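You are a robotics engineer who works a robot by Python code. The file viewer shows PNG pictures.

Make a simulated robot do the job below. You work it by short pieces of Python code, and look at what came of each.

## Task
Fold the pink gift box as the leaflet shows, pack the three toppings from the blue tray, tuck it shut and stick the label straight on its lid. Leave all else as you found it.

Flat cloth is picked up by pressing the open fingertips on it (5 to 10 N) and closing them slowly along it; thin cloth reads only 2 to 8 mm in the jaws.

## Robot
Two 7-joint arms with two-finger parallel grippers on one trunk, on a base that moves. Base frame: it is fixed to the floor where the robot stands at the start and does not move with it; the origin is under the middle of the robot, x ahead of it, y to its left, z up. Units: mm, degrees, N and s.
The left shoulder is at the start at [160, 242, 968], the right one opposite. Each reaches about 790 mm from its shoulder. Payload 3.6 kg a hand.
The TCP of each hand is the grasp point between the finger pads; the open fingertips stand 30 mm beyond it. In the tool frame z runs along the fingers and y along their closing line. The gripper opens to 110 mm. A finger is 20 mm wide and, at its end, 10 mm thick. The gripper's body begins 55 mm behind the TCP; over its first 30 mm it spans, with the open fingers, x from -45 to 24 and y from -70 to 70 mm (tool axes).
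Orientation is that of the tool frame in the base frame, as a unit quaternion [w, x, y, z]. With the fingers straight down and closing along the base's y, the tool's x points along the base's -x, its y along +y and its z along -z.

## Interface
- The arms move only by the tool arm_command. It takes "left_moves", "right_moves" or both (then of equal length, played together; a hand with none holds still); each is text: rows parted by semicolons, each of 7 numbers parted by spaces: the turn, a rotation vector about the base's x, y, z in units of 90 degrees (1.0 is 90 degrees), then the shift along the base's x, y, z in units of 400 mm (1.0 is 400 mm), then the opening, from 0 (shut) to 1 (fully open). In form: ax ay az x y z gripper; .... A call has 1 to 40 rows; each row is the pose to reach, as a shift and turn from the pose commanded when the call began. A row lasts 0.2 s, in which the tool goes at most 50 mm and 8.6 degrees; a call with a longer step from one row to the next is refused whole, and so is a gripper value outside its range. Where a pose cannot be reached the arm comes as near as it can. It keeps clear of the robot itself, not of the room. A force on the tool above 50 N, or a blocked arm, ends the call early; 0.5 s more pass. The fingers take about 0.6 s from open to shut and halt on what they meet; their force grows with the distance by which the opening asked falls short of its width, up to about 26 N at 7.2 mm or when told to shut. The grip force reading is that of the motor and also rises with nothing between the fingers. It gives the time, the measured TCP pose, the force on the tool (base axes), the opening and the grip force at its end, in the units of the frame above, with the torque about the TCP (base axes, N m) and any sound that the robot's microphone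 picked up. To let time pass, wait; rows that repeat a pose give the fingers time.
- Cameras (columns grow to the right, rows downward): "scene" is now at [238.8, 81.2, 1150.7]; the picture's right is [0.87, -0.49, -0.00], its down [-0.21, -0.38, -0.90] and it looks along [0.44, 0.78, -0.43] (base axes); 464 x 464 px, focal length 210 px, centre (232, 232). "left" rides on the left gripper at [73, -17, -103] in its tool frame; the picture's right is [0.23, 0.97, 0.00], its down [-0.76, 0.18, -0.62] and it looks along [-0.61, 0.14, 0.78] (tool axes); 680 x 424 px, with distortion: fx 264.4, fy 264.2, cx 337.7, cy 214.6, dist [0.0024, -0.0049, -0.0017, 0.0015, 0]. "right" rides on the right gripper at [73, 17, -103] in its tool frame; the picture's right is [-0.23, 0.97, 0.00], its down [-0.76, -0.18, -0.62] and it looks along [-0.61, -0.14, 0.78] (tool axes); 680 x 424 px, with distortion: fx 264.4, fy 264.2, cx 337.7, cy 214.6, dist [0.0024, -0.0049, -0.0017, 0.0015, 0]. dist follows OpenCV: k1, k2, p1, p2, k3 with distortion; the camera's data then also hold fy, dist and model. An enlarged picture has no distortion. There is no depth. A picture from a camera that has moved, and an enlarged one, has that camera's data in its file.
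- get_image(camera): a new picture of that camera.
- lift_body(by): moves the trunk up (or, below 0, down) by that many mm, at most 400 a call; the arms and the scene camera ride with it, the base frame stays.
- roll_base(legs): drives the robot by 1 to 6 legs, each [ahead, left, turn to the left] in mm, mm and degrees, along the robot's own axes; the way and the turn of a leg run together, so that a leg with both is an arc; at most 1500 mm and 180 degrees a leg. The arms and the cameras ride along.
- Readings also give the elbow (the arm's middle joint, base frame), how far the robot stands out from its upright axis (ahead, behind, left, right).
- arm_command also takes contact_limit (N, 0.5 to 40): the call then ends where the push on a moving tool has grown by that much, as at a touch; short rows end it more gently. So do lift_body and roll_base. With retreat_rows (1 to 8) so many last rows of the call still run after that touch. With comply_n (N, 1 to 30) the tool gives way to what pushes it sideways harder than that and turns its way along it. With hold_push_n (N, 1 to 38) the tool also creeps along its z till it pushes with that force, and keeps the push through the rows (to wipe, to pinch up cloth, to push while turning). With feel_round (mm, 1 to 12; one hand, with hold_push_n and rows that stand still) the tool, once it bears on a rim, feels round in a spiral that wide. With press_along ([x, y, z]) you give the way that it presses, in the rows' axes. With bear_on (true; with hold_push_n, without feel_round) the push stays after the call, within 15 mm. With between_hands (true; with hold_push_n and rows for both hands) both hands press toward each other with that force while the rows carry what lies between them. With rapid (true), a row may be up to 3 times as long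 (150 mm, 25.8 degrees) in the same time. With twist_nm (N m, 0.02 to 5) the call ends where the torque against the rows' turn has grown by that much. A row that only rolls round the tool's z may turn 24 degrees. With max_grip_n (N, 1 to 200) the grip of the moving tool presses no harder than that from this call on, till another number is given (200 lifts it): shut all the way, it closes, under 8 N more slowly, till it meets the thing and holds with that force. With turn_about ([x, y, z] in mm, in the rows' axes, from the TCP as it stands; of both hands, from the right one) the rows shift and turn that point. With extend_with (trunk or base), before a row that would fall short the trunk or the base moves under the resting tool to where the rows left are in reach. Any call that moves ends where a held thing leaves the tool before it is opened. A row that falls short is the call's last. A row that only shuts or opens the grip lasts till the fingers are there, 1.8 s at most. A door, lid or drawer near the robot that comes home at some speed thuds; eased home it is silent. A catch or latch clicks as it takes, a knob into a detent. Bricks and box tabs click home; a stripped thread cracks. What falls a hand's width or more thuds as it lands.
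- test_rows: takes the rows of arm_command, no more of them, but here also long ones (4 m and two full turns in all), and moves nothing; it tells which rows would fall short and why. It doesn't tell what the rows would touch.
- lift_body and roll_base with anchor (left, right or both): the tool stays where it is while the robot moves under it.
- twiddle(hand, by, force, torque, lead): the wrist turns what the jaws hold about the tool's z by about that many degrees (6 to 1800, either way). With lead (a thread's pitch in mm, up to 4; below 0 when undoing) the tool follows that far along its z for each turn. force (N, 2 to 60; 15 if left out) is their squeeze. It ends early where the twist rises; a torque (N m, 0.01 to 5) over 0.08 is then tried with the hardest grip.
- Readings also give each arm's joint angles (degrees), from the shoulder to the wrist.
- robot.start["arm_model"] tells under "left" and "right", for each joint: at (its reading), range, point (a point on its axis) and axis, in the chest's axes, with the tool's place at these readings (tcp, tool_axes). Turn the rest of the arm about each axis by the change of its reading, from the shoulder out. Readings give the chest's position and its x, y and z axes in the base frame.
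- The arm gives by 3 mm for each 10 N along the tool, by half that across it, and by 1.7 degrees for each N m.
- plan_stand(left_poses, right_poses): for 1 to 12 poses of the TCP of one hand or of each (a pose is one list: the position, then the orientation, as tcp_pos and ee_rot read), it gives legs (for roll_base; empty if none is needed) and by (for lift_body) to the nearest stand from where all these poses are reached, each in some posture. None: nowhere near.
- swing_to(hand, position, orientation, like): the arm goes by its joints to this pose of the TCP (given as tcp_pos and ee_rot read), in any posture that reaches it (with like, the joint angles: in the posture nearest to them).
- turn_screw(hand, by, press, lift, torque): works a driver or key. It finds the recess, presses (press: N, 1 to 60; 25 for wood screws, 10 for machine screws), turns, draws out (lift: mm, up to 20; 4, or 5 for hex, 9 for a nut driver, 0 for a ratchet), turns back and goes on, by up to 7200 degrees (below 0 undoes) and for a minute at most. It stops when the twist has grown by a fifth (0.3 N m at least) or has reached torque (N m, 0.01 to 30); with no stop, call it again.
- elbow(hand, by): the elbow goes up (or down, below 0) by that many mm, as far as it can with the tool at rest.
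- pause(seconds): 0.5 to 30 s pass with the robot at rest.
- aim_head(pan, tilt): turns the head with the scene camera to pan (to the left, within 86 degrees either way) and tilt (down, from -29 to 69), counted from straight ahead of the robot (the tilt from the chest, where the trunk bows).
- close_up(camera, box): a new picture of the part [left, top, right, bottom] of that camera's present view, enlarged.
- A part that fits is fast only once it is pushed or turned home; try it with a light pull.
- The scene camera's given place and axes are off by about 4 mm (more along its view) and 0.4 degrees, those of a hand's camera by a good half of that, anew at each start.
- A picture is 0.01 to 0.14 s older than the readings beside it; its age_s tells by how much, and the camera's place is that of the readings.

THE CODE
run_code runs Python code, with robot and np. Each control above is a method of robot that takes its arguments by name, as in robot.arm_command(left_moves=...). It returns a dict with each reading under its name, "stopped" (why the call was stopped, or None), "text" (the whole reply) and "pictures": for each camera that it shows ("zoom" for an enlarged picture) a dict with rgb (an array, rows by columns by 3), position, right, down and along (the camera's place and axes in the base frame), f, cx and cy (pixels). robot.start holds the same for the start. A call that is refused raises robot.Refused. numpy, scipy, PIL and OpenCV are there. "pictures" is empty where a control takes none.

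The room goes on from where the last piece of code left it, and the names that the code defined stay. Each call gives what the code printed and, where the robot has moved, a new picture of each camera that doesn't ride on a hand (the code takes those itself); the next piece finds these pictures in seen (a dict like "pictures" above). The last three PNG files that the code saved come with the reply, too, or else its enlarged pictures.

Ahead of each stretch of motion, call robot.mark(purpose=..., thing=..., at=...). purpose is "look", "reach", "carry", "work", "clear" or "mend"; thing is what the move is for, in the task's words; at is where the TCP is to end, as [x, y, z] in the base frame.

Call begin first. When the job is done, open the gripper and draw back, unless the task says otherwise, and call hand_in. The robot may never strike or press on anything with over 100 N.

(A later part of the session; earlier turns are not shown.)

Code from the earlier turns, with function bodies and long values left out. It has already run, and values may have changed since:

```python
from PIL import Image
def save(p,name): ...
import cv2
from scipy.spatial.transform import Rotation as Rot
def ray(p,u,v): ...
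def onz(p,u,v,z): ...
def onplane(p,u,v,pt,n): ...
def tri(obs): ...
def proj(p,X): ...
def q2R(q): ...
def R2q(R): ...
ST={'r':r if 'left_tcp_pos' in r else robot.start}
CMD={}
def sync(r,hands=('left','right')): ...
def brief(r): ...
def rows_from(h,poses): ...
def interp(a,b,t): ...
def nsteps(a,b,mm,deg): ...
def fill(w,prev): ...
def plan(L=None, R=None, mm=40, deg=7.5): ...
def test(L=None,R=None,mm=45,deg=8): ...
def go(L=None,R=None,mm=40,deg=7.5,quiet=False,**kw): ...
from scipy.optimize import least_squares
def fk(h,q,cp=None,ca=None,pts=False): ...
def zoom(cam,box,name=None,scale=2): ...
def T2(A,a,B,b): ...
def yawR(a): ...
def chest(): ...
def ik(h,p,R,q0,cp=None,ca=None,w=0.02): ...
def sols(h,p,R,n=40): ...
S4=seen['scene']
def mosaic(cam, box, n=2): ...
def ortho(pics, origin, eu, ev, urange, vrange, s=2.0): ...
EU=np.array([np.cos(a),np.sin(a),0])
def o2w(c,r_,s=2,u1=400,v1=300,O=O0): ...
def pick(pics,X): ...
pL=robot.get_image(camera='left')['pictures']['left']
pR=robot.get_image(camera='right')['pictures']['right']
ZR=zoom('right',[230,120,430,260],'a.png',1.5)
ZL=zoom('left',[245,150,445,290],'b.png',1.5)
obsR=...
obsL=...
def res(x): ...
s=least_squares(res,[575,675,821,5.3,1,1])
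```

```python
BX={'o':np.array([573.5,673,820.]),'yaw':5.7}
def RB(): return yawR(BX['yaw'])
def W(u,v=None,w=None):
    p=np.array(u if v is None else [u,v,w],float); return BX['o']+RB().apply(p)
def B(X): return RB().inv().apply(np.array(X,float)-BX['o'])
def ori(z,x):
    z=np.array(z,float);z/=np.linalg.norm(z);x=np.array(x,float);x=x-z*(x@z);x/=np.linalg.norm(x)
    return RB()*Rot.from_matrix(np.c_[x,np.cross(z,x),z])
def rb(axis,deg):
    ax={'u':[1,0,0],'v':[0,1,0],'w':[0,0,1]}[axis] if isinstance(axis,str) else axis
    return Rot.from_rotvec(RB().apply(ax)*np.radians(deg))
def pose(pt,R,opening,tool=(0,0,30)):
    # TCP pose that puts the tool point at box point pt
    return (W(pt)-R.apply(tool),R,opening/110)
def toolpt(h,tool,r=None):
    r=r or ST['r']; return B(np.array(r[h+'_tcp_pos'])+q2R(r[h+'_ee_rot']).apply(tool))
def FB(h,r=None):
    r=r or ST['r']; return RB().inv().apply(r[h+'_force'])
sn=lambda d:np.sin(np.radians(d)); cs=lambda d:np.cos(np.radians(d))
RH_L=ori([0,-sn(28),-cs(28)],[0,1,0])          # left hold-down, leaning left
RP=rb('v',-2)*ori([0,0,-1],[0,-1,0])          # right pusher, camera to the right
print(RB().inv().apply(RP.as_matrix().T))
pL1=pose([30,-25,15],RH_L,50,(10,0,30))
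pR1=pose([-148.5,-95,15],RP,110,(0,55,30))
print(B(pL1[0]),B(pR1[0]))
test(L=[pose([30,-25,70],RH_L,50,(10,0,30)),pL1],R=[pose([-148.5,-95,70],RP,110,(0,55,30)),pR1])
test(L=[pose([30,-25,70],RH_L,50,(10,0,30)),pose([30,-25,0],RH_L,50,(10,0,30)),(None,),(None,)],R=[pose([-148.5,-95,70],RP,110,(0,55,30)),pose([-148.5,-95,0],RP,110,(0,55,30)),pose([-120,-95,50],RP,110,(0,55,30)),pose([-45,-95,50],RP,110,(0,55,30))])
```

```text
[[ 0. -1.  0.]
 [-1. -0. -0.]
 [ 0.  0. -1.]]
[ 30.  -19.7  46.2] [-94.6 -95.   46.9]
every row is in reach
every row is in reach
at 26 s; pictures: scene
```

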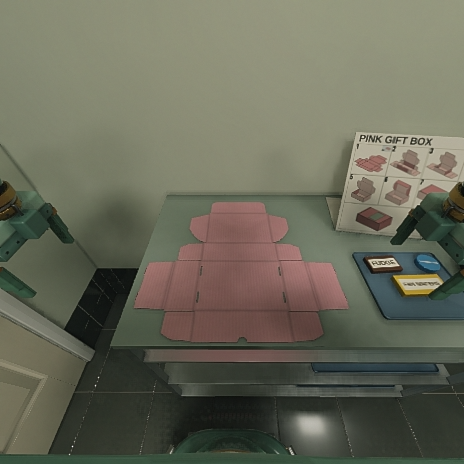

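```python
robot.mark(purpose='reach',thing='pink gift box, front wall',at=pR1[0].tolist())
r=go(L=[pose([30,0,65],RH_L,50,(10,0,30)),pose([30,-25,12],RH_L,50,(10,0,30))],R=[pose([-148.5,-115,65],RP,110,(0,55,30)),pose([-148.5,-95,12],RP,110,(0,55,30))],mm=[40,18])
print(toolpt('left',(10,0,30)),toolpt('right',(0,55,30)))
pR=robot.get_image(camera='right')['pictures']['right']; save(pR,'a.png')
pL=robot.get_image(camera='left')['pictures']['left']; save(pL,'b.png')
```

```text
t=29.0 stopped=None
 left p=[603.7, 657.0, 865.2] z=[0.05, -0.46, -0.88] y=[1.0, 0.1, 0.0] F=[-0.6, -0.2, -0.3] T=[-0.01, 0.02, 0.0] open=50.0 grip=0.0
 right p=[487.2, 569.6, 865.2] z=[0.03, -0.0, -1.0] y=[-0.99, -0.1, -0.03] F=[0.0, 0.1, -1.0] T=[0.0, 0.02, 0.0] open=110.0 grip=0.0
  >left joints allow a turn about the tool's z of: [170.0, -170.0]
  >right joints allow a turn about the tool's z of: [140.0, -230.0]
[ 28.5 -24.1  14. ] [-150.1  -94.5   13.4]
at 29 s; pictures: scene, a.png, b.png
```

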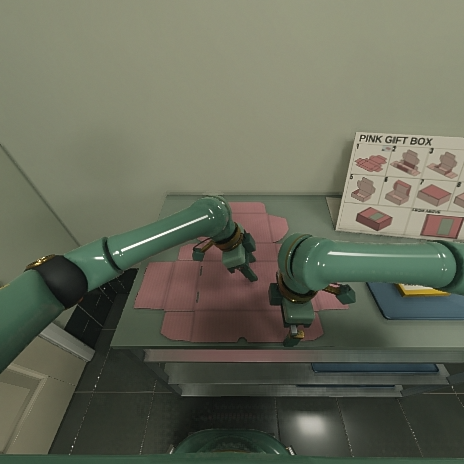

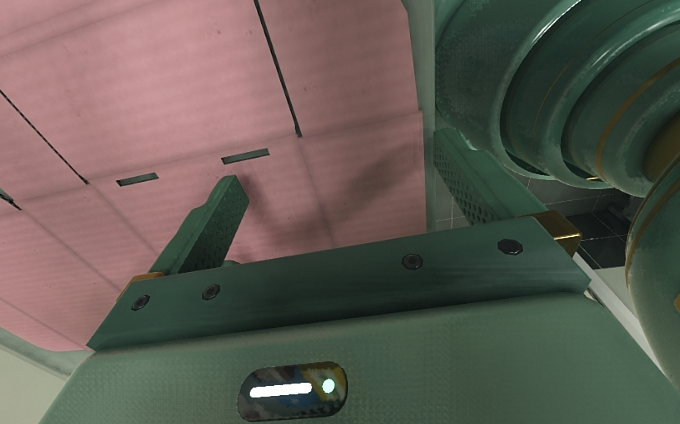

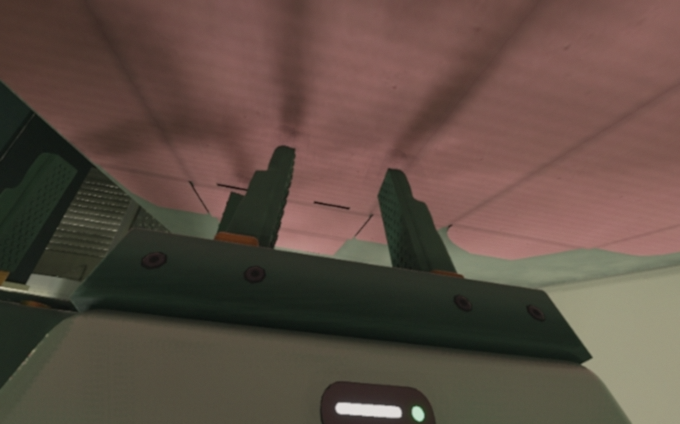

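```python
robot.mark(purpose='work',thing='pink gift box (hold the base down)',at=pose([30,-25,1],RH_L,50,(10,0,30))[0].tolist())
r=go(L=[pose([30,-25,-6],RH_L,50,(10,0,30))],mm=3,contact_limit=4)
print(toolpt('left',(10,0,30)),FB('left'))
ZR2=zoom('right',[380,90,480,200],'a.png',1.5)
for n,uv in dict(frontR=(422,112),edge=(427,228),table=(435,60),slot=(269,153),crease=(300,135)).items(): print(n,B(onz(pR,*uv,821.5)))
print('pad corner px',proj(pR,np.array(r['right_tcp_pos'])+q2R(r['right_ee_rot']).apply([10,55,30])),proj(pR,np.array(r['right_tcp_pos'])+q2R(r['right_ee_rot']).apply([10,-55,30])))
```

```text
t=30.6 stopped=stopped in row 6 (left hand): the force on the tool changed by as much as was asked; the commanded pose now lies on the row's line, as far along as the tool got
 left p=[605.8, 655.8, 853.9] z=[0.05, -0.46, -0.88] y=[1.0, 0.1, 0.0] F=[0.8, 0.1, 1.3] T=[0.0, 0.02, 0.01] open=50.0 grip=0.0
 right p=[487.5, 569.7, 864.8] z=[0.03, -0.0, -1.0] y=[-0.99, -0.1, -0.03] F=[-0.9, -0.1, 0.7] T=[0.03, -0.01, -0.03] open=110.0 grip=0.1
  >left joints allow a turn about the tool's z of: [170.0, -170.0]
  >stopped in row 6 (left hand): the force on the tool changed by as much as was asked; the commanded pose now lies on the row's line, as far along as the tool got
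[ 30.5 -25.5   2.7] [0.8 0.  1.3]
frontR [-144.4 -114.8    1.5]
edge [-145.3  -30.1    1.5]
table [-151.2 -138.2    1.5]
slot [ -54.2 -110.     1.5]
crease [ -76.1 -116.7    1.5]
pad corner px [438.1 136.8] [243.7 177.9]
at 31 s; pictures: scene, a.png
```

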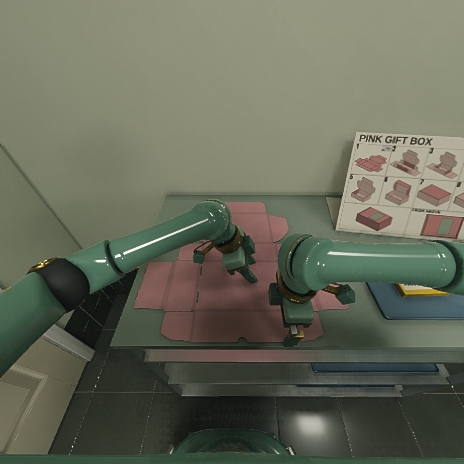

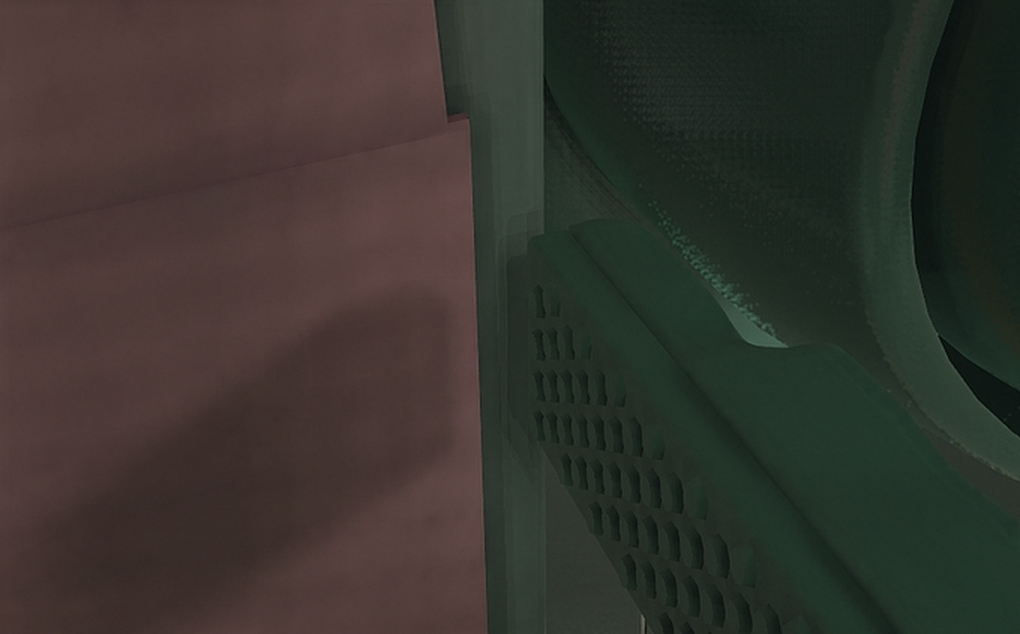

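```python
BX['o']=W(-2.5,0,1.0)
r=go(L=[(None,),(None,),(None,),(None,),(None,)],hold_push_n=15,press_along=[0,0,-1],bear_on=True,quiet=True)
print(r['stopped'],toolpt('left',(10,0,30)),FB('left'))
robot.mark(purpose='reach',thing='front wall of the box',at=pose([-148,-95,0],RP,110,(0,55,30))[0].tolist())
r=go(R=[pose([-148,-95,-2],RP,110,(0,55,30))],mm=2.5,contact_limit=3)
print(toolpt('right',(0,55,30)),toolpt('right',(0,-55,30)),FB('right'),FB('left'))
ZR2=zoom('right',[380,90,480,200],'a.png',1.5)
```

```text
None [ 32.9 -25.5   1.4] [ 0.7  1.5 14.2]
t=33.4 stopped=None
 left p=[605.7, 656.0, 853.6] z=[0.05, -0.47, -0.88] y=[1.0, 0.1, 0.0] F=[0.2, 1.4, 13.1] T=[-0.09, 0.07, 0.01] open=50.0 grip=0.0
 right p=[484.6, 570.8, 852.5] z=[0.03, -0.0, -1.0] y=[-0.99, -0.1, -0.03] F=[0.4, -0.4, 0.1] T=[0.02, 0.01, -0.01] open=110.0 grip=0.1
  >right joints allow a turn about the tool's z of: [140.0, -210.0]
[-150.1  -93.    -0.3] [-40.2 -93.1   3.3] [ 0.4 -0.4  0.1] [ 0.3  1.4 13.1]
at 33 s; pictures: scene, a.png
```

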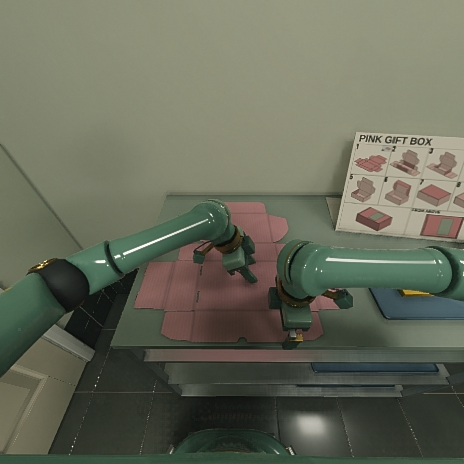

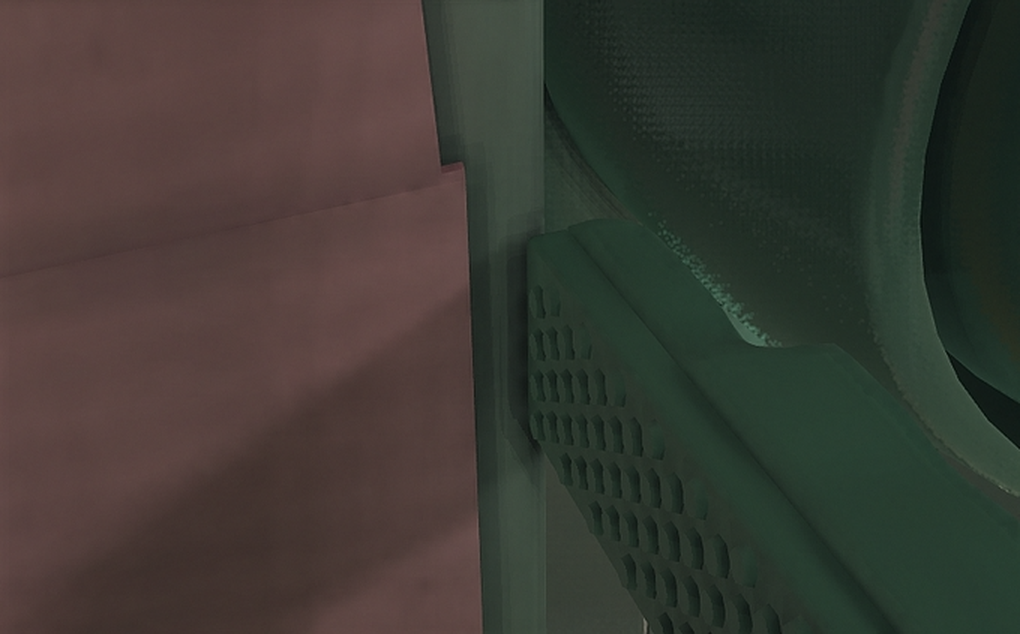

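```python
def rel(h,d,R=None,g=None):
    p,R0_,g0=CMD[h]; return (p+RB().apply(d),R if R is not None else R0_,g if g is not None else g0)
sync(ST['r'],['right'])
r=go(R=[rel('right',[2.5,0,-0.3]),rel('right',[3,0,-3])],mm=1.0,contact_limit=2)
print(toolpt('right',(0,55,30)),toolpt('right',(0,-55,30)),FB('right'),FB('left'))
ZR2=zoom('right',[380,90,480,200],'a.png',1.5)
```

```text
t=34.7 stopped=stopped in row 4 (right hand): the force on the tool changed by as much as was asked; the commanded pose now lies on the row's line, as far along as the tool got
 left p=[605.7, 655.9, 853.6] z=[0.05, -0.47, -0.88] y=[1.0, 0.1, 0.0] F=[0.7, 1.4, 12.8] T=[-0.05, 0.08, 0.0] open=50.0 grip=0.0
 right p=[487.2, 569.1, 852.4] z=[0.03, -0.0, -1.0] y=[-0.99, -0.1, -0.03] F=[-0.4, 0.4, 0.8] T=[-0.02, 0.03, 0.03] open=110.0 grip=0.1
  >right joints allow a turn about the tool's z of: [140.0, -210.0]
  >stopped in row 4 (right hand): the force on the tool changed by as much as was asked; the commanded pose now lies on the row's line, as far along as the tool got
[-147.7  -95.    -0.3] [-37.8 -95.    3.1] [-0.4  0.4  0.8] [ 0.8  1.3 12.8]
at 35 s; pictures: scene, a.png
```

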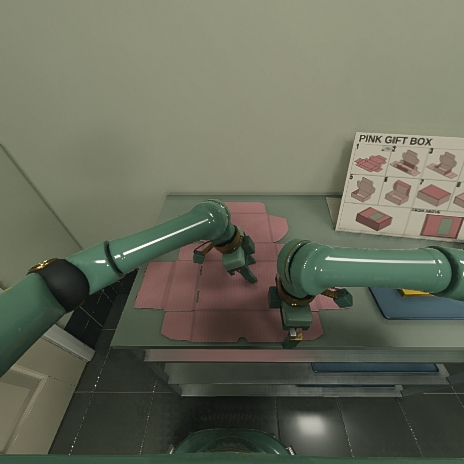

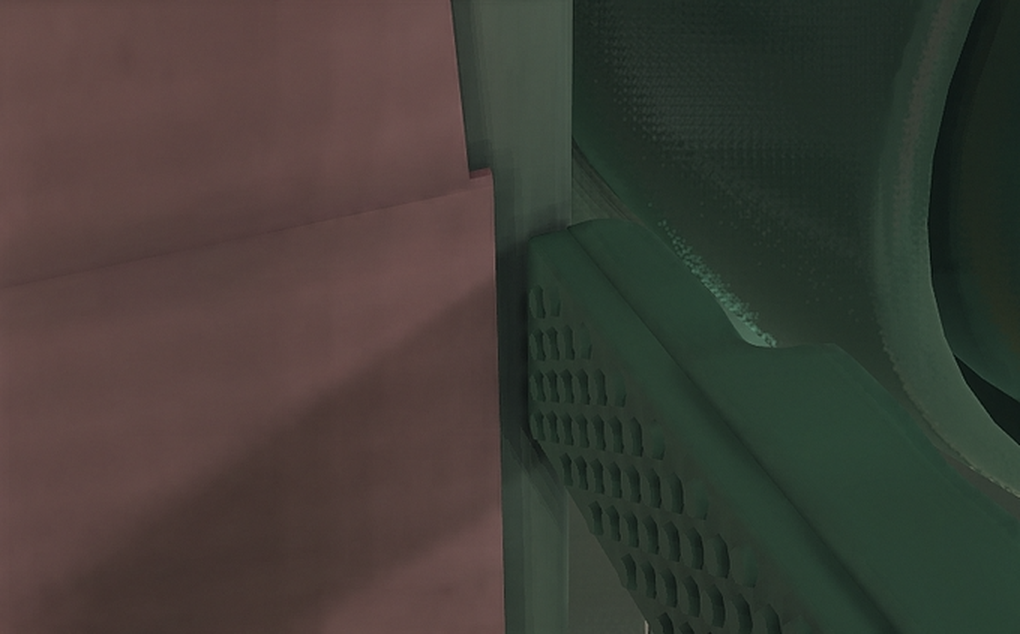

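```python
robot.mark(purpose='work',thing='front wall of the box (fold up)',at=pose([-50,-95,50],RP,110,(0,55,30))[0].tolist())
r=go(R=[rel('right',[6,0,0.1])],mm=1.0,contact_limit=4)
print(toolpt('right',(0,55,30)),toolpt('right',(0,-55,30)),FB('right'),FB('left'))
ZR2=zoom('right',[380,90,480,200],'a.png',1.5)
```

```text
t=36.3 stopped=stopped in row 6 (right hand): the force on the tool changed by as much as was asked; the commanded pose now lies on the row's line, as far along as the tool got
 left p=[605.7, 656.0, 853.5] z=[0.05, -0.47, -0.88] y=[1.0, 0.1, 0.0] F=[1.3, 1.1, 15.1] T=[-0.08, 0.03, 0.0] open=50.0 grip=0.1
 right p=[489.7, 569.0, 852.8] z=[0.03, -0.0, -1.0] y=[-0.99, -0.1, -0.03] F=[-0.7, -0.1, -0.2] T=[0.0, 0.06, 0.01] open=110.0 grip=0.0
  >right joints allow a turn about the tool's z of: [140.0, -210.0]
  >stopped in row 6 (right hand): the force on the tool changed by as much as was asked; the commanded pose now lies on the row's line, as far along as the tool got
[-145.3  -95.5    0.2] [-35.4 -95.2   3.4] [-0.7 -0.  -0.2] [ 1.4  1.  15.1]
at 36 s; pictures: scene, a.png
```

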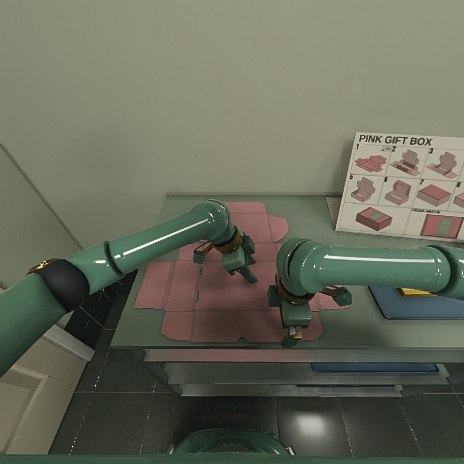

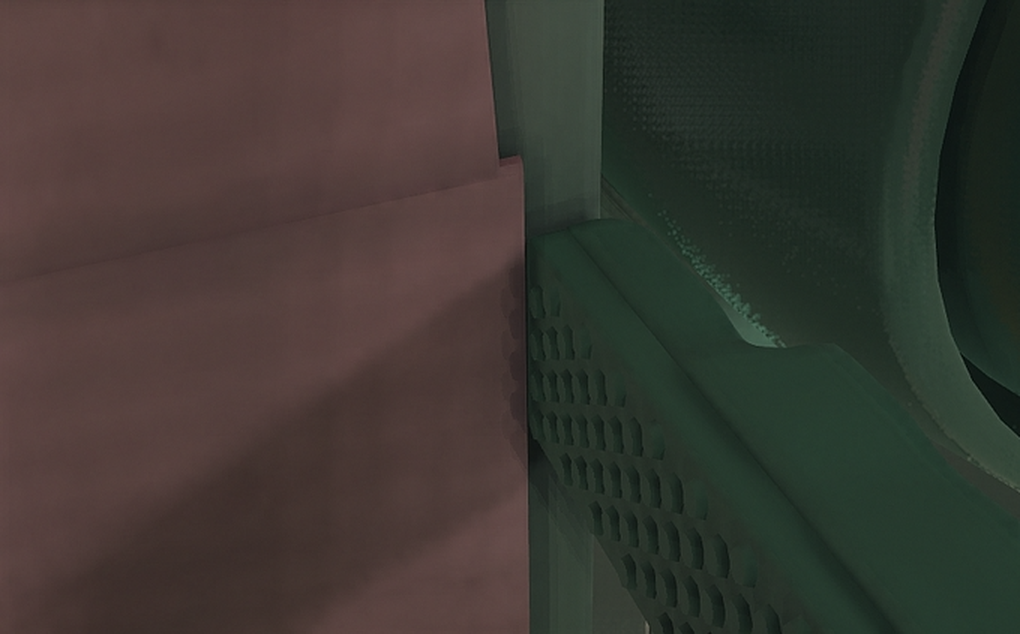

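```python
p0=CMD['right'][0].copy()
def arcF(th,dl,L=70): return (p0+RB().apply([L-(L-dl)*cs(th),0,(L-dl)*sn(th)]),RP,1.0)
wp=[arcF(0,1.3),arcF(0,1.3)]+[arcF(t,1.3+t*0.04) for t in (1.5,3.5,6,9,12.5,16,20)]
r=go(R=wp,mm=10)
print(toolpt('right',(0,55,30)),FB('right'),FB('left'))
pR=robot.get_image(camera='right')['pictures']['right']; save(pR,'a.png')
```

```text
t=38.6 stopped=None
 left p=[605.7, 656.0, 853.5] z=[0.05, -0.47, -0.88] y=[1.0, 0.1, 0.0] F=[1.2, 1.6, 16.0] T=[-0.08, 0.07, -0.01] open=50.0 grip=0.1
 right p=[495.3, 570.9, 875.6] z=[0.04, 0.01, -1.0] y=[-0.99, -0.1, -0.04] F=[0.2, -0.3, -1.3] T=[0.02, 0.0, -0.02] open=110.0 grip=0.0
  >right joints allow a turn about the tool's z of: [140.0, -230.0]
[-139.2  -93.8   22.4] [ 0.2 -0.3 -1.3] [ 1.4  1.5 16. ]
at 39 s; pictures: scene, a.png
```

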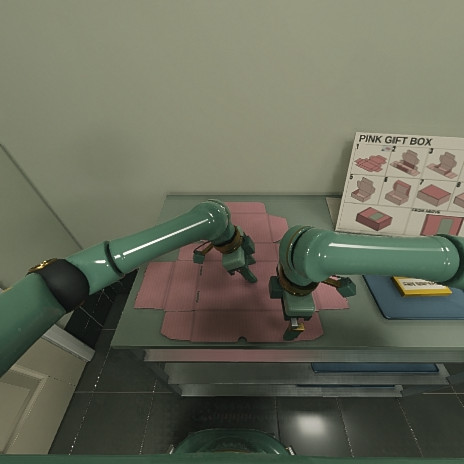

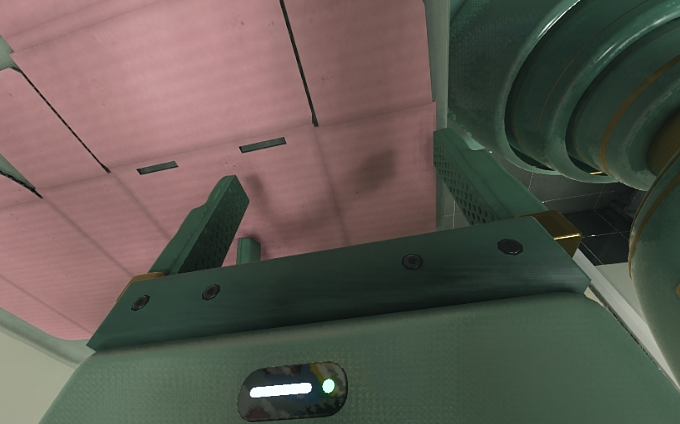

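```python
print(ST['r']['chest position'],ST['r']['right_joint angles'])
RF=ori([sn(45),0,-cs(45)],[0,-1,0])
E=(0,-10,30)
def arcE(th,v,rad=61,h=(-75.2-22,1)): return pose([h[0]-rad*cs(th),v,h[1]+rad*sn(th)],RF,0,E)
for v in (-40,-70):
    test(R=[pose([-185,v,25],RF,0,E),pose([-175,v,-14],RF,0,E),arcE(-14,v)]+[arcE(t,v) for t in range(0,121,15)])
```

```text
[167.3, 657.1, 1156.0] [81.0, 37.1, -87.3, 125.5, 106.5, -111.3, 33.8]
right hand would fall short: row 4, 5, 6, 7, 8, 9, 10, 11, 12, 13, 14, 15, 16, 17 (row 4: joint 4 at its end (1 is at the shoulder); short by 21.0 mm and 6.0 degrees; the last pose is in reach with the trunk moved by 50.0 mm; with extend_with the robot looks for a place from which the rows are in reach)
right hand would fall short: row 3, 4, 5, 6, 7, 8, 9, 10, 11, 12, 13, 14, 15, 16 (row 3: joint 4 at its end (1 is at the shoulder); short by 7.0 mm and 2.0 degrees; another posture of the arm reaches the last pose; with extend_with the robot looks for a place from which the rows are in reach)
at 39 s; pictures: scene
```

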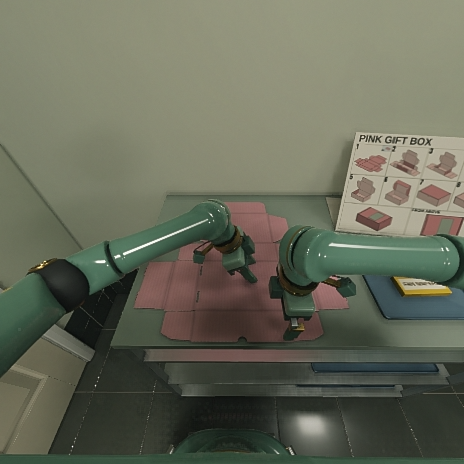

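```python
def tq(L=None,R=None):
    o=plan(L,R,45,8); t=robot.test_rows(**{h+'_moves':rows_from(h,o[h]) for h in o}); return t['text'][:230]
for lean,v in ((20,-60),(25,-60),(30,-40),(30,40),(35,40),(45,60)):
    RF=ori([sn(lean),0,-cs(lean)],[0,-1,0])
    print(lean,v,tq(R=[pose([-180,v,25],RF,40,(0,20,30)),pose([-166,v,-12],RF,40,(0,20,30))]+[pose([-97.2-65*cs(t),v,1+65*sn(t)],RF,40,(0,20,30)) for t in range(0,121,15)]))
```

```text
20 -60 right hand would fall short: row 3 (row 3: joint 4 at its end (1 is at the shoulder); short by 11.0 mm and 2.0 degrees; another posture of the arm reaches the last pose; with extend_with the robot looks for a place from which the 
25 -60 right hand would fall short: row 3, 4, 5, 6, 7 (row 3: joint 4 at its end (1 is at the shoulder); short by 22.0 mm and 5.0 degrees; another posture of the arm reaches the last pose; with extend_with the robot looks for a place fro
30 -40 right hand would fall short: row 4, 5, 6, 7, 8, 9 (row 4: the arm would meet the robot's body; short by 28.0 mm and 7.0 degrees; another posture of the arm reaches the last pose; with extend_with the robot looks for a place from w
30 40 right hand would fall short: row 3, 4, 5, 6, 7, 8, 9, 10, 11 (row 3: the arm would meet the robot's body; short by 17.0 mm and 3.0 degrees; another posture of the arm reaches the last pose; with extend_with the robot looks for a p
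35 40 right hand would fall short: row 4, 5, 6, 7, 8, 9, 10, 11, 12, 13 (row 4: the arm would meet the robot's body; short by 33.0 mm and 7.0 degrees; another posture of the arm reaches the last pose; with extend_with the robot looks fo
45 60 right hand would fall short: row 4, 5, 6, 7, 8, 9, 10, 11, 12, 13, 14, 15, 16 (row 4: the arm would meet the robot's body; short by 31.0 mm and 7.0 degrees; another posture of the arm reaches the last pose; with extend_with the ro
at 39 s; pictures: scene
```

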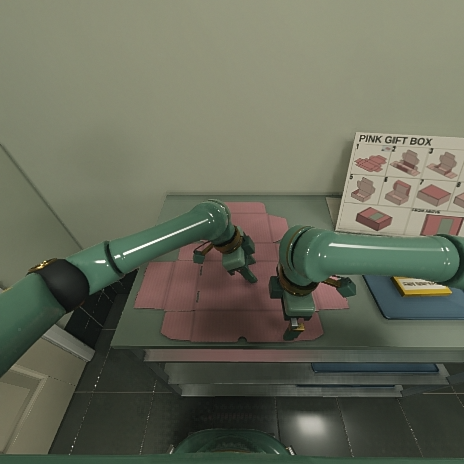

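```python
sync(ST['r'],['left'])
robot.mark(purpose='mend',thing='pink gift box (slide the front wall over the bench edge)',at=rel('left',[-14,0,0])[0].tolist())
r=go(L=[rel('left',[-14,0,0]),(None,),(None,)],mm=5,hold_push_n=20,press_along=[0,0,-1],bear_on=True)
print(toolpt('left',(10,0,30)),FB('left'))
pR2=robot.get_image(camera='right')['pictures']['right']; save(pR2,'a.png')
ZR2=zoom('right',[380,90,480,200],'b.png',1.5)
```

```text
t=39.8 stopped=None
 left p=[593.1, 656.0, 853.2] z=[0.05, -0.47, -0.88] y=[1.0, 0.1, 0.0] F=[5.8, 3.4, 20.3] T=[-0.05, 0.01, -0.03] open=49.9 grip=0.1
 right p=[495.3, 571.2, 875.5] z=[0.04, 0.01, -1.0] y=[-0.99, -0.1, -0.04] F=[0.3, -0.3, -0.4] T=[0.03, -0.03, 0.0] open=110.0 grip=0.1
  >left joints allow a turn about the tool's z of: [170.0, -170.0]
[ 20.4 -24.3   1.1] [ 6.1  2.8 20.3]
at 40 s; pictures: scene, a.png, b.png
```

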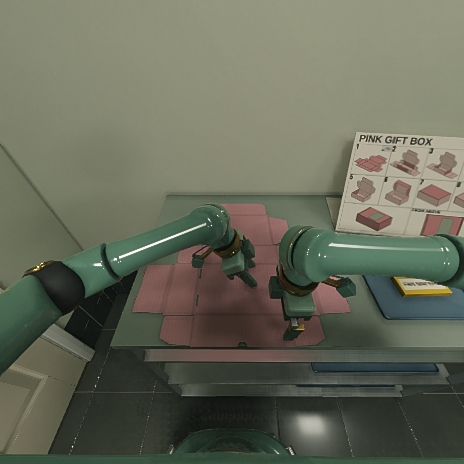

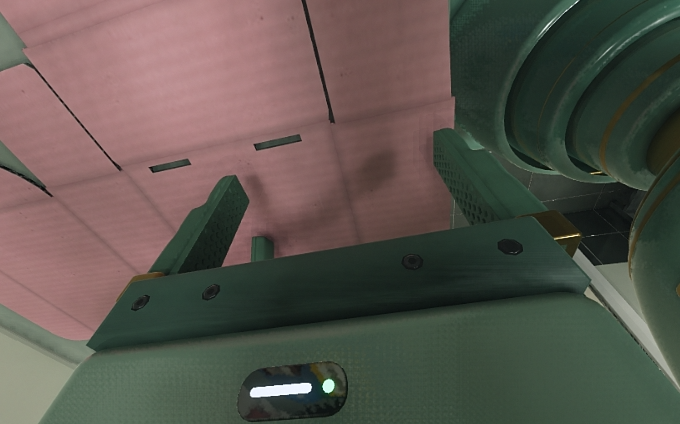

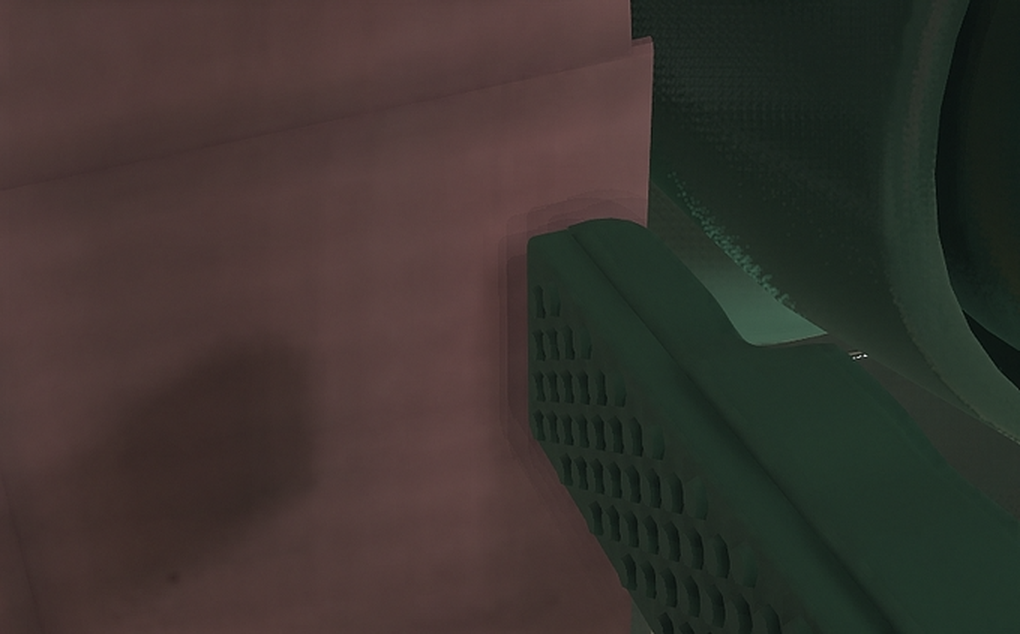

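```python
BX['o']=W(-12.5,1.0,0)
RP7=rb('v',-7)*ori([0,0,-1],[0,-1,0]); PAD=(0,55,30)
sync(ST['r'],['right'])
robot.mark(purpose='reach',thing='front wall of the box',at=pose([-145,-95,-7],RP7,110,PAD)[0].tolist())
r=go(R=[pose([-149,-95,12],RP7,110,PAD),pose([-148,-95,-7],RP7,110,PAD)],mm=12,quiet=True)
print(toolpt('right',PAD),FB('right'))
robot.mark(purpose='work',thing='front wall of the box (fold up)',at=pose([-50,-95,50],RP7,110,PAD)[0].tolist())
r=go(R=[rel('right',[2.5,0,0]),(None,),(None,),(None,)],hold_push_n=5,press_along=EU.tolist(),quiet=True)
print(r['stopped'],toolpt('right',PAD),FB('right'),FB('left'))
r=go(R=[rel('right',[0.5,0,8]),(None,),(None,),(None,)],mm=2.7,hold_push_n=5,press_along=EU.tolist())
print(toolpt('right',PAD),FB('right'),FB('left'))
ZR2=zoom('right',[330,60,490,200],'b.png',1.5)
```

```text
[-146.2  -96.8   -5.9] [1.1 0.1 0.3]
None [-141.6  -96.4   -7. ] [-4.4 -0.8  0.4] [ 7.5  4.2 19.5]
t=43.6 stopped=None
 left p=[593.0, 655.9, 853.2] z=[0.05, -0.47, -0.88] y=[0.99, 0.1, 0.01] F=[6.8, 3.2, 20.8] T=[-0.04, -0.01, 0.01] open=49.9 grip=0.1
 right p=[477.5, 567.9, 858.1] z=[0.12, 0.01, -0.99] y=[-0.99, -0.1, -0.12] F=[-3.7, -1.5, -1.9] T=[-0.06, 0.07, 0.06] open=110.0 grip=0.1
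  >right joints allow a turn about the tool's z of: [130.0, -210.0]
[-142.1  -96.1    0.9] [-3.8 -1.1 -1.9] [ 7.1  2.5 20.8]
at 44 s; pictures: scene, b.png
```

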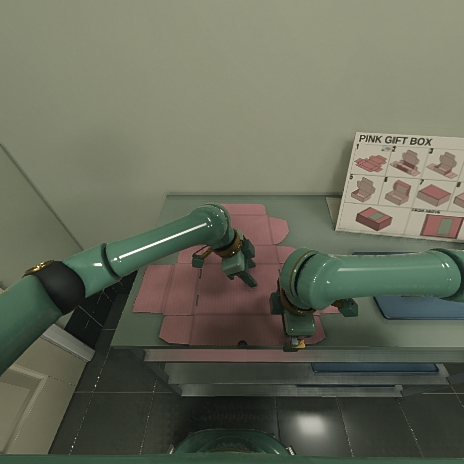

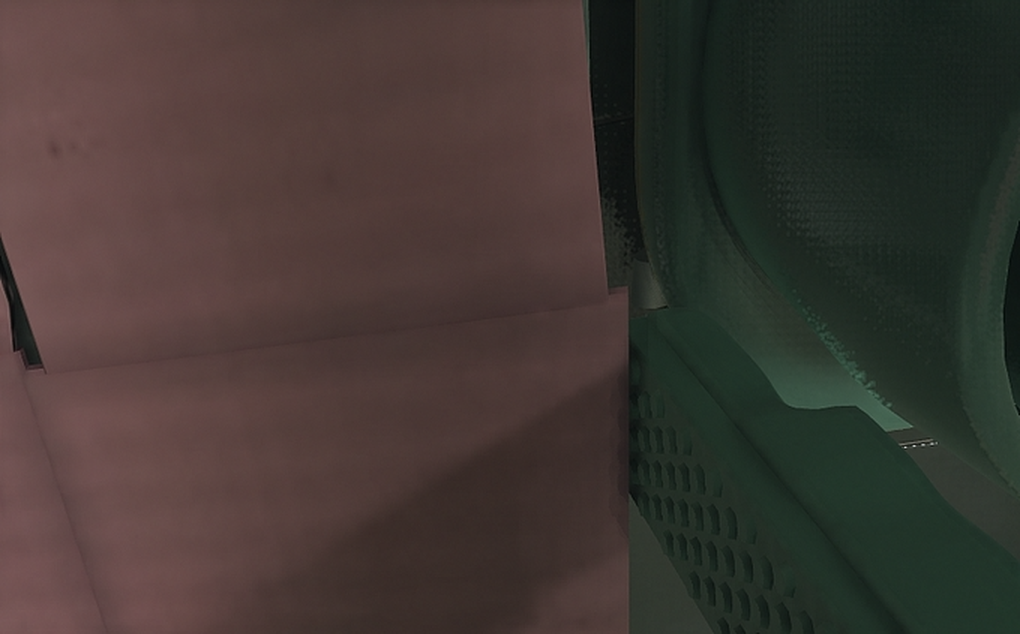

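```python
wp=[pose([-73.3-69.5*cs(t)+0.9,-96,1+69.5*sn(t)-7],RP7,110,PAD) for t in (11,17,24,31,38)]
r=go(R=wp,mm=12,hold_push_n=3.5,press_along=EU.tolist(),quiet=True)
print(r['stopped'],toolpt('right',PAD),FB('right'),FB('left'))
r=go(R=[pose([-108,-96,47],RP7,110,PAD),pose([-90,-96,51],RP7,110,PAD),pose([-74,-96,52],RP7,110,PAD),(None,),(None,),(None,)],mm=10)
print(toolpt('right',PAD),FB('right'),FB('left'))
pR2=robot.get_image(camera='right')['pictures']['right']; save(pR2,'a.png')
z=zoom('scene',[130,190,360,370],'b.png')
```

```text
None [-132.1  -95.4   38.4] [-0.6  0.8 -0.4] [ 5.6  3.4 21. ]
t=47.2 stopped=None
 left p=[592.9, 655.8, 853.2] z=[0.05, -0.47, -0.88] y=[1.0, 0.1, 0.0] F=[5.1, 3.6, 20.7] T=[0.0, 0.05, 0.03] open=49.9 grip=0.1
 right p=[545.4, 574.2, 907.3] z=[0.13, 0.01, -0.99] y=[-0.99, -0.1, -0.13] F=[-1.0, -0.2, 0.0] T=[-0.03, -0.01, 0.01] open=110.0 grip=0.0
  >right joints allow a turn about the tool's z of: [150.0, -220.0]
[-73.6 -96.6  49.6] [-1.  -0.1  0. ] [ 5.4  3.1 20.7]
at 47 s; pictures: scene, a.png, b.png
```

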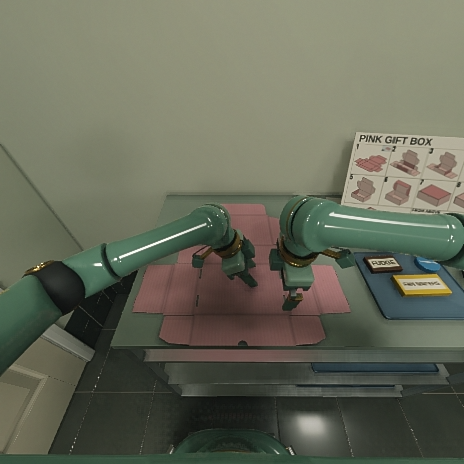

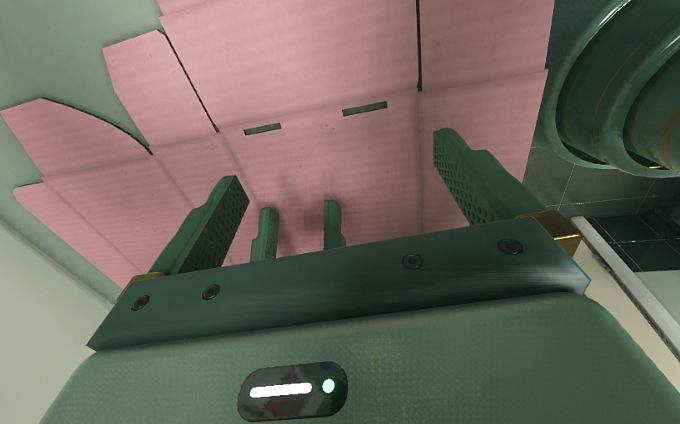

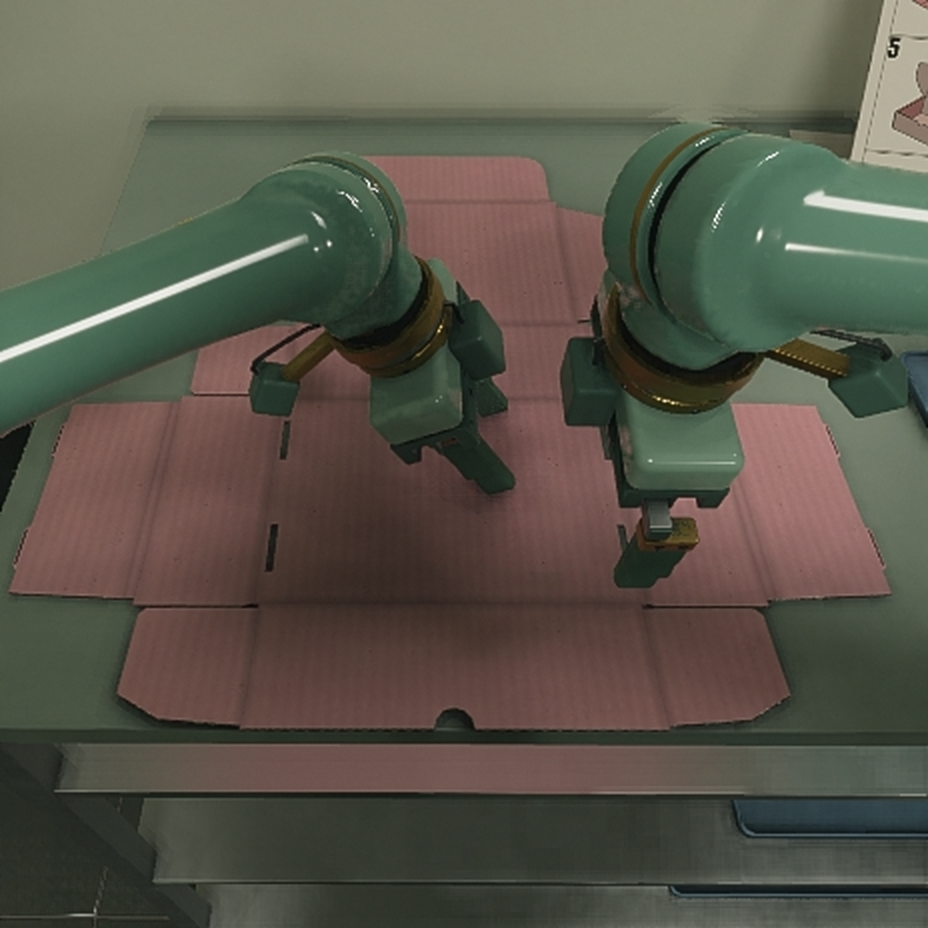

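```python
def topview(z=1.8,ur=(-190,380),vr=(-300,300),n=3,name='a.png',s=2):
    S=robot.get_image(camera='scene')['pictures']['scene']
    c=np.array([proj(S,W(u,v,z)) for u in ur for v in vr]); l,t=np.maximum(c.min(0),0); r_,b=np.minimum(c.max(0),464)
    d=max(r_-l,b-t); l=min(l,464-d); t=min(t,464-d)
    M=mosaic('scene',[l,t,l+d,t+d],n)
    im=ortho(M,W(0,0,z),RB().apply([1,0,0]),RB().apply([0,1,0]),ur,vr,s)
    for k in range(-300,401,50):
        y=int((ur[1]-k)*s);x=int((vr[1]-k)*s)
        cv2.line(im,(0,y),(12,y),(255,255,0),1);cv2.putText(im,str(k),(14,y+4),0,0.4,(255,255,0))
        cv2.line(im,(x,0),(x,12),(255,255,0),1);cv2.putText(im,str(k),(x-12,24),0,0.4,(255,255,0))
    Image.fromarray(im).save(name); return S,im
S5,im=topview(ur=(-180,120))
print('crease',B(onz(pR2,421,92,822.8)),B(onz(pR2,421,228,822.8)),'back',B(onz(pR2,218,132,822.8)),'corner',B(onz(pR2,547,70,822.8)),B(onz(pR2,519,210,822.8)))
ZR2=zoom('right',[400,20,580,140],'b.png',1.5)
```

```text
crease [ -70.9 -115.6    1.8] [-67.1   3.8   1.8] back [  81.2 -116.     1.8] corner [-141.5 -113.8    1.8] [-144.9   -7.3    1.8]
at 47 s; pictures: a.png, b.png
```

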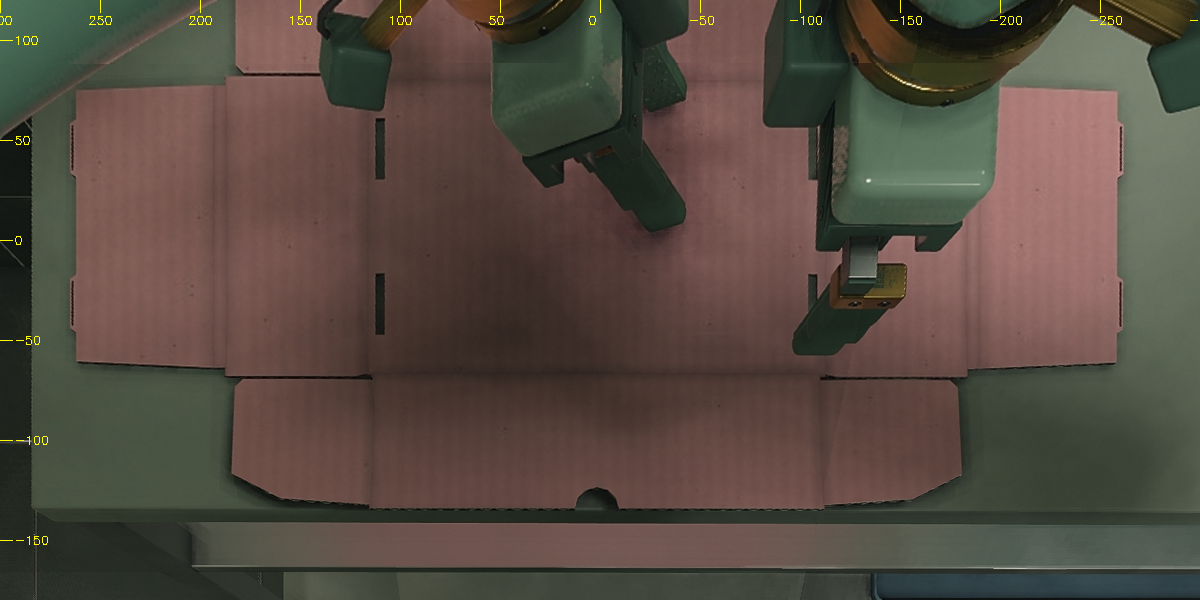

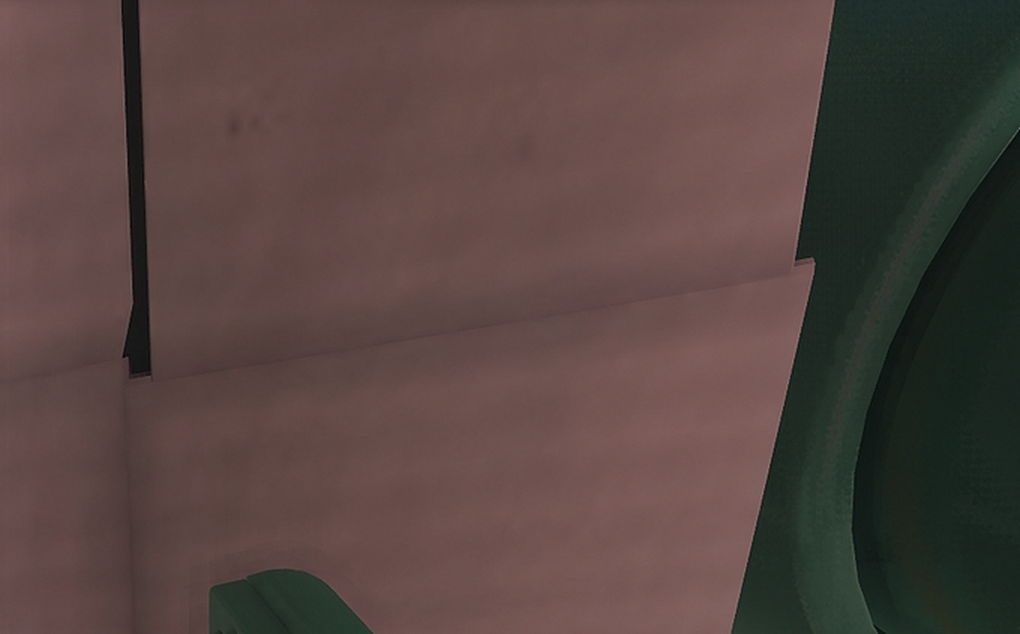

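```python
RP12=rb('v',-12)*ori([0,0,-1],[0,-1,0]); PAD60=(0,30,30)
sync(ST['r'],['right'])
print(tq(R=[pose([-150,-72,25],RP12,60,PAD60),pose([-148,-72,1],RP12,60,PAD60),pose([-120,-72,45],RP12,60,PAD60),pose([-45,-72,50],RP12,60,PAD60)]))
robot.mark(purpose='mend',thing='front wall of the box',at=pose([-142,-72,1],RP12,60,PAD60)[0].tolist())
r=go(R=[pose([-149,-72,28],RP12,60,PAD60),pose([-147,-72,1.5],RP12,60,PAD60)],mm=[30,12],quiet=True)
print(toolpt('right',PAD60),FB('right'))
r=go(R=[rel('right',[10,0,0])],mm=2,contact_limit=3)
print(toolpt('right',PAD60),FB('right'),FB('left'))
ZR2=zoom('right',[300,80,460,220],'b.png',1.5)
```

```text
every row is in reach
[-148.1  -73.     3.3] [ 0.2 -0.8  0.2]
t=50.5 stopped=stopped in row 5 (right hand): the force on the tool changed by as much as was asked; the commanded pose now lies on the row's line, as far along as the tool got
 left p=[592.9, 655.7, 853.2] z=[0.05, -0.47, -0.88] y=[0.99, 0.1, 0.01] F=[5.1, 3.2, 20.5] T=[-0.07, 0.03, 0.02] open=49.9 grip=0.1
 right p=[448.0, 589.0, 858.9] z=[0.2, 0.02, -0.98] y=[-0.97, -0.1, -0.2] F=[-0.4, -0.9, -0.4] T=[-0.01, 0.03, 0.0] open=60.1 grip=0.7
  >right joints allow a turn about the tool's z of: [120.0, -220.0]
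  >stopped in row 5 (right hand): the force on the tool changed by as much as was asked; the commanded pose now lies on the row's line, as far along as the tool got
[-141.5  -72.2    2.4] [-0.5 -0.9 -0.4] [ 5.4  2.7 20.5]
at 50 s; pictures: scene, b.png
```

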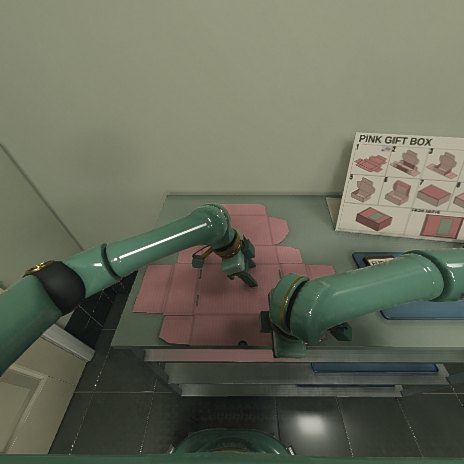

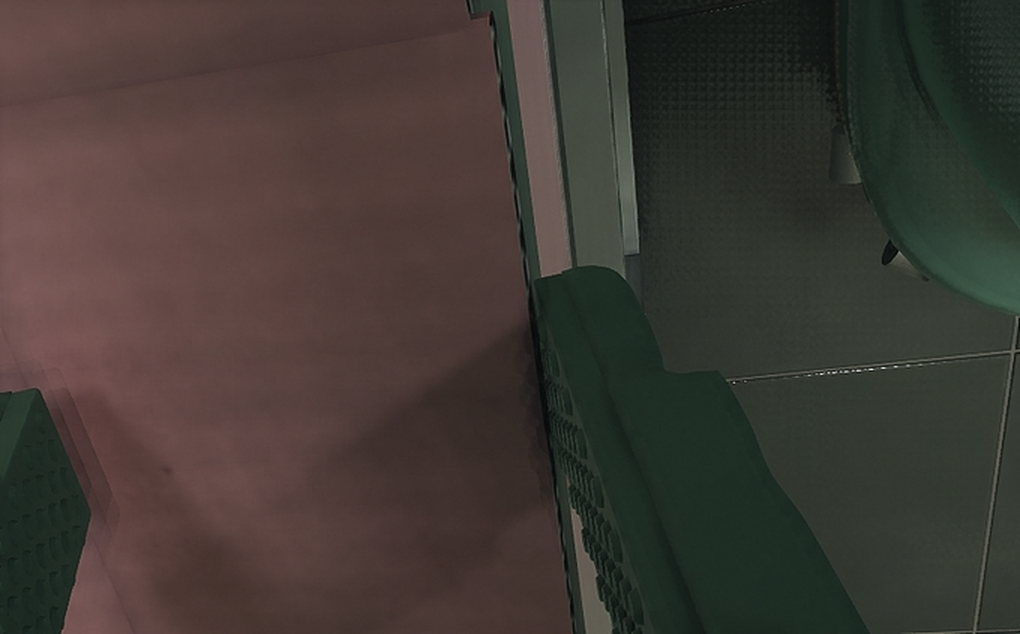

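```python
p0=CMD['right'][0].copy()
def arcF(th,dl,L=70,t0=5): return (p0+RB().apply([L*cs(t0)-(L-dl)*cs(th),0,(L-dl)*sn(th)-L*sn(t0)]),RP12,60/110)
robot.mark(purpose='work',thing='front wall of the box (fold up)',at=pose([-45,-72,50],RP12,60,PAD60)[0].tolist())
r=go(R=[arcF(5,2.7),arcF(5,2.7)]+[arcF(t,2.7+(t-5)*0.05) for t in (7,10,14,19,24,30)],mm=10)
print(toolpt('right',PAD60),FB('right'),FB('left'))
ZR2=zoom('right',[300,80,460,220],'b.png',1.5)
```

```text
t=52.4 stopped=None
 left p=[592.8, 655.7, 853.2] z=[0.05, -0.47, -0.88] y=[0.99, 0.1, 0.0] F=[7.6, 2.0, 19.9] T=[-0.05, 0.04, -0.04] open=49.4 grip=0.0
 right p=[457.3, 589.3, 885.9] z=[0.19, 0.02, -0.98] y=[-0.98, -0.1, -0.19] F=[-9.8, 1.2, 0.6] T=[-0.05, 0.31, -0.05] open=61.6 grip=4.6
  >right joints allow a turn about the tool's z of: [120.0, -230.0]
[-132.6  -72.8   29.7] [-9.6  2.2  0.6] [ 7.8  1.2 19.9]
at 52 s; pictures: scene, b.png
```

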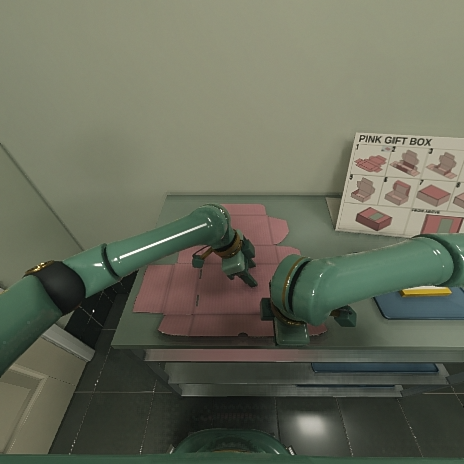

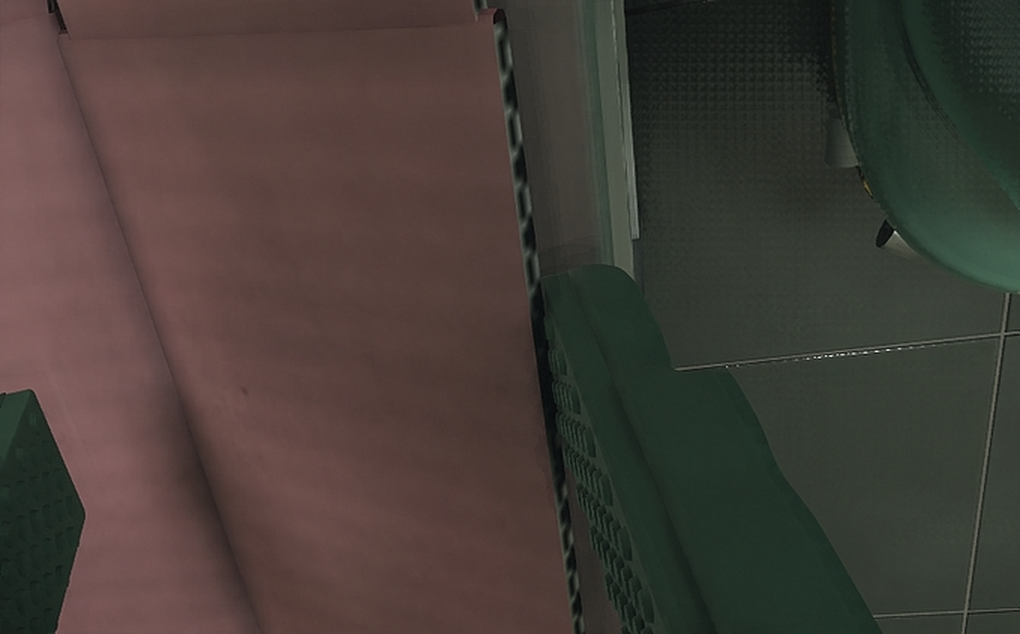

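```python
wp=[arcF(37,4.2),arcF(45,4.5),pose([-106,-72,48],RP12,60,PAD60),pose([-90,-72,51],RP12,60,PAD60),pose([-70,-72,52],RP12,60,PAD60),pose([-44,-72,50],RP12,60,PAD60),(None,),(None,)]
r=go(R=wp,mm=9)
print(toolpt('right',PAD60),FB('right'),FB('left'))
pR2=robot.get_image(camera='right')['pictures']['right']; save(pR2,'a.png')
z=zoom('scene',[130,190,360,370],'b.png')
```

```text
t=55.4 stopped=None
 left p=[592.7, 655.7, 853.2] z=[0.05, -0.47, -0.88] y=[0.99, 0.1, 0.01] F=[5.7, 2.9, 18.8] T=[0.01, 0.09, 0.08] open=49.6 grip=0.1
 right p=[543.9, 598.7, 906.0] z=[0.19, 0.02, -0.98] y=[-0.98, -0.1, -0.2] F=[-4.0, -0.9, 1.5] T=[-0.02, 0.15, 0.0] open=60.7 grip=2.3
  >right joints allow a turn about the tool's z of: [140.0, -210.0]
[-45.4 -72.   49.7] [-4.1 -0.5  1.5] [ 6.   2.3 18.8]
at 55 s; pictures: scene, a.png, b.png
```

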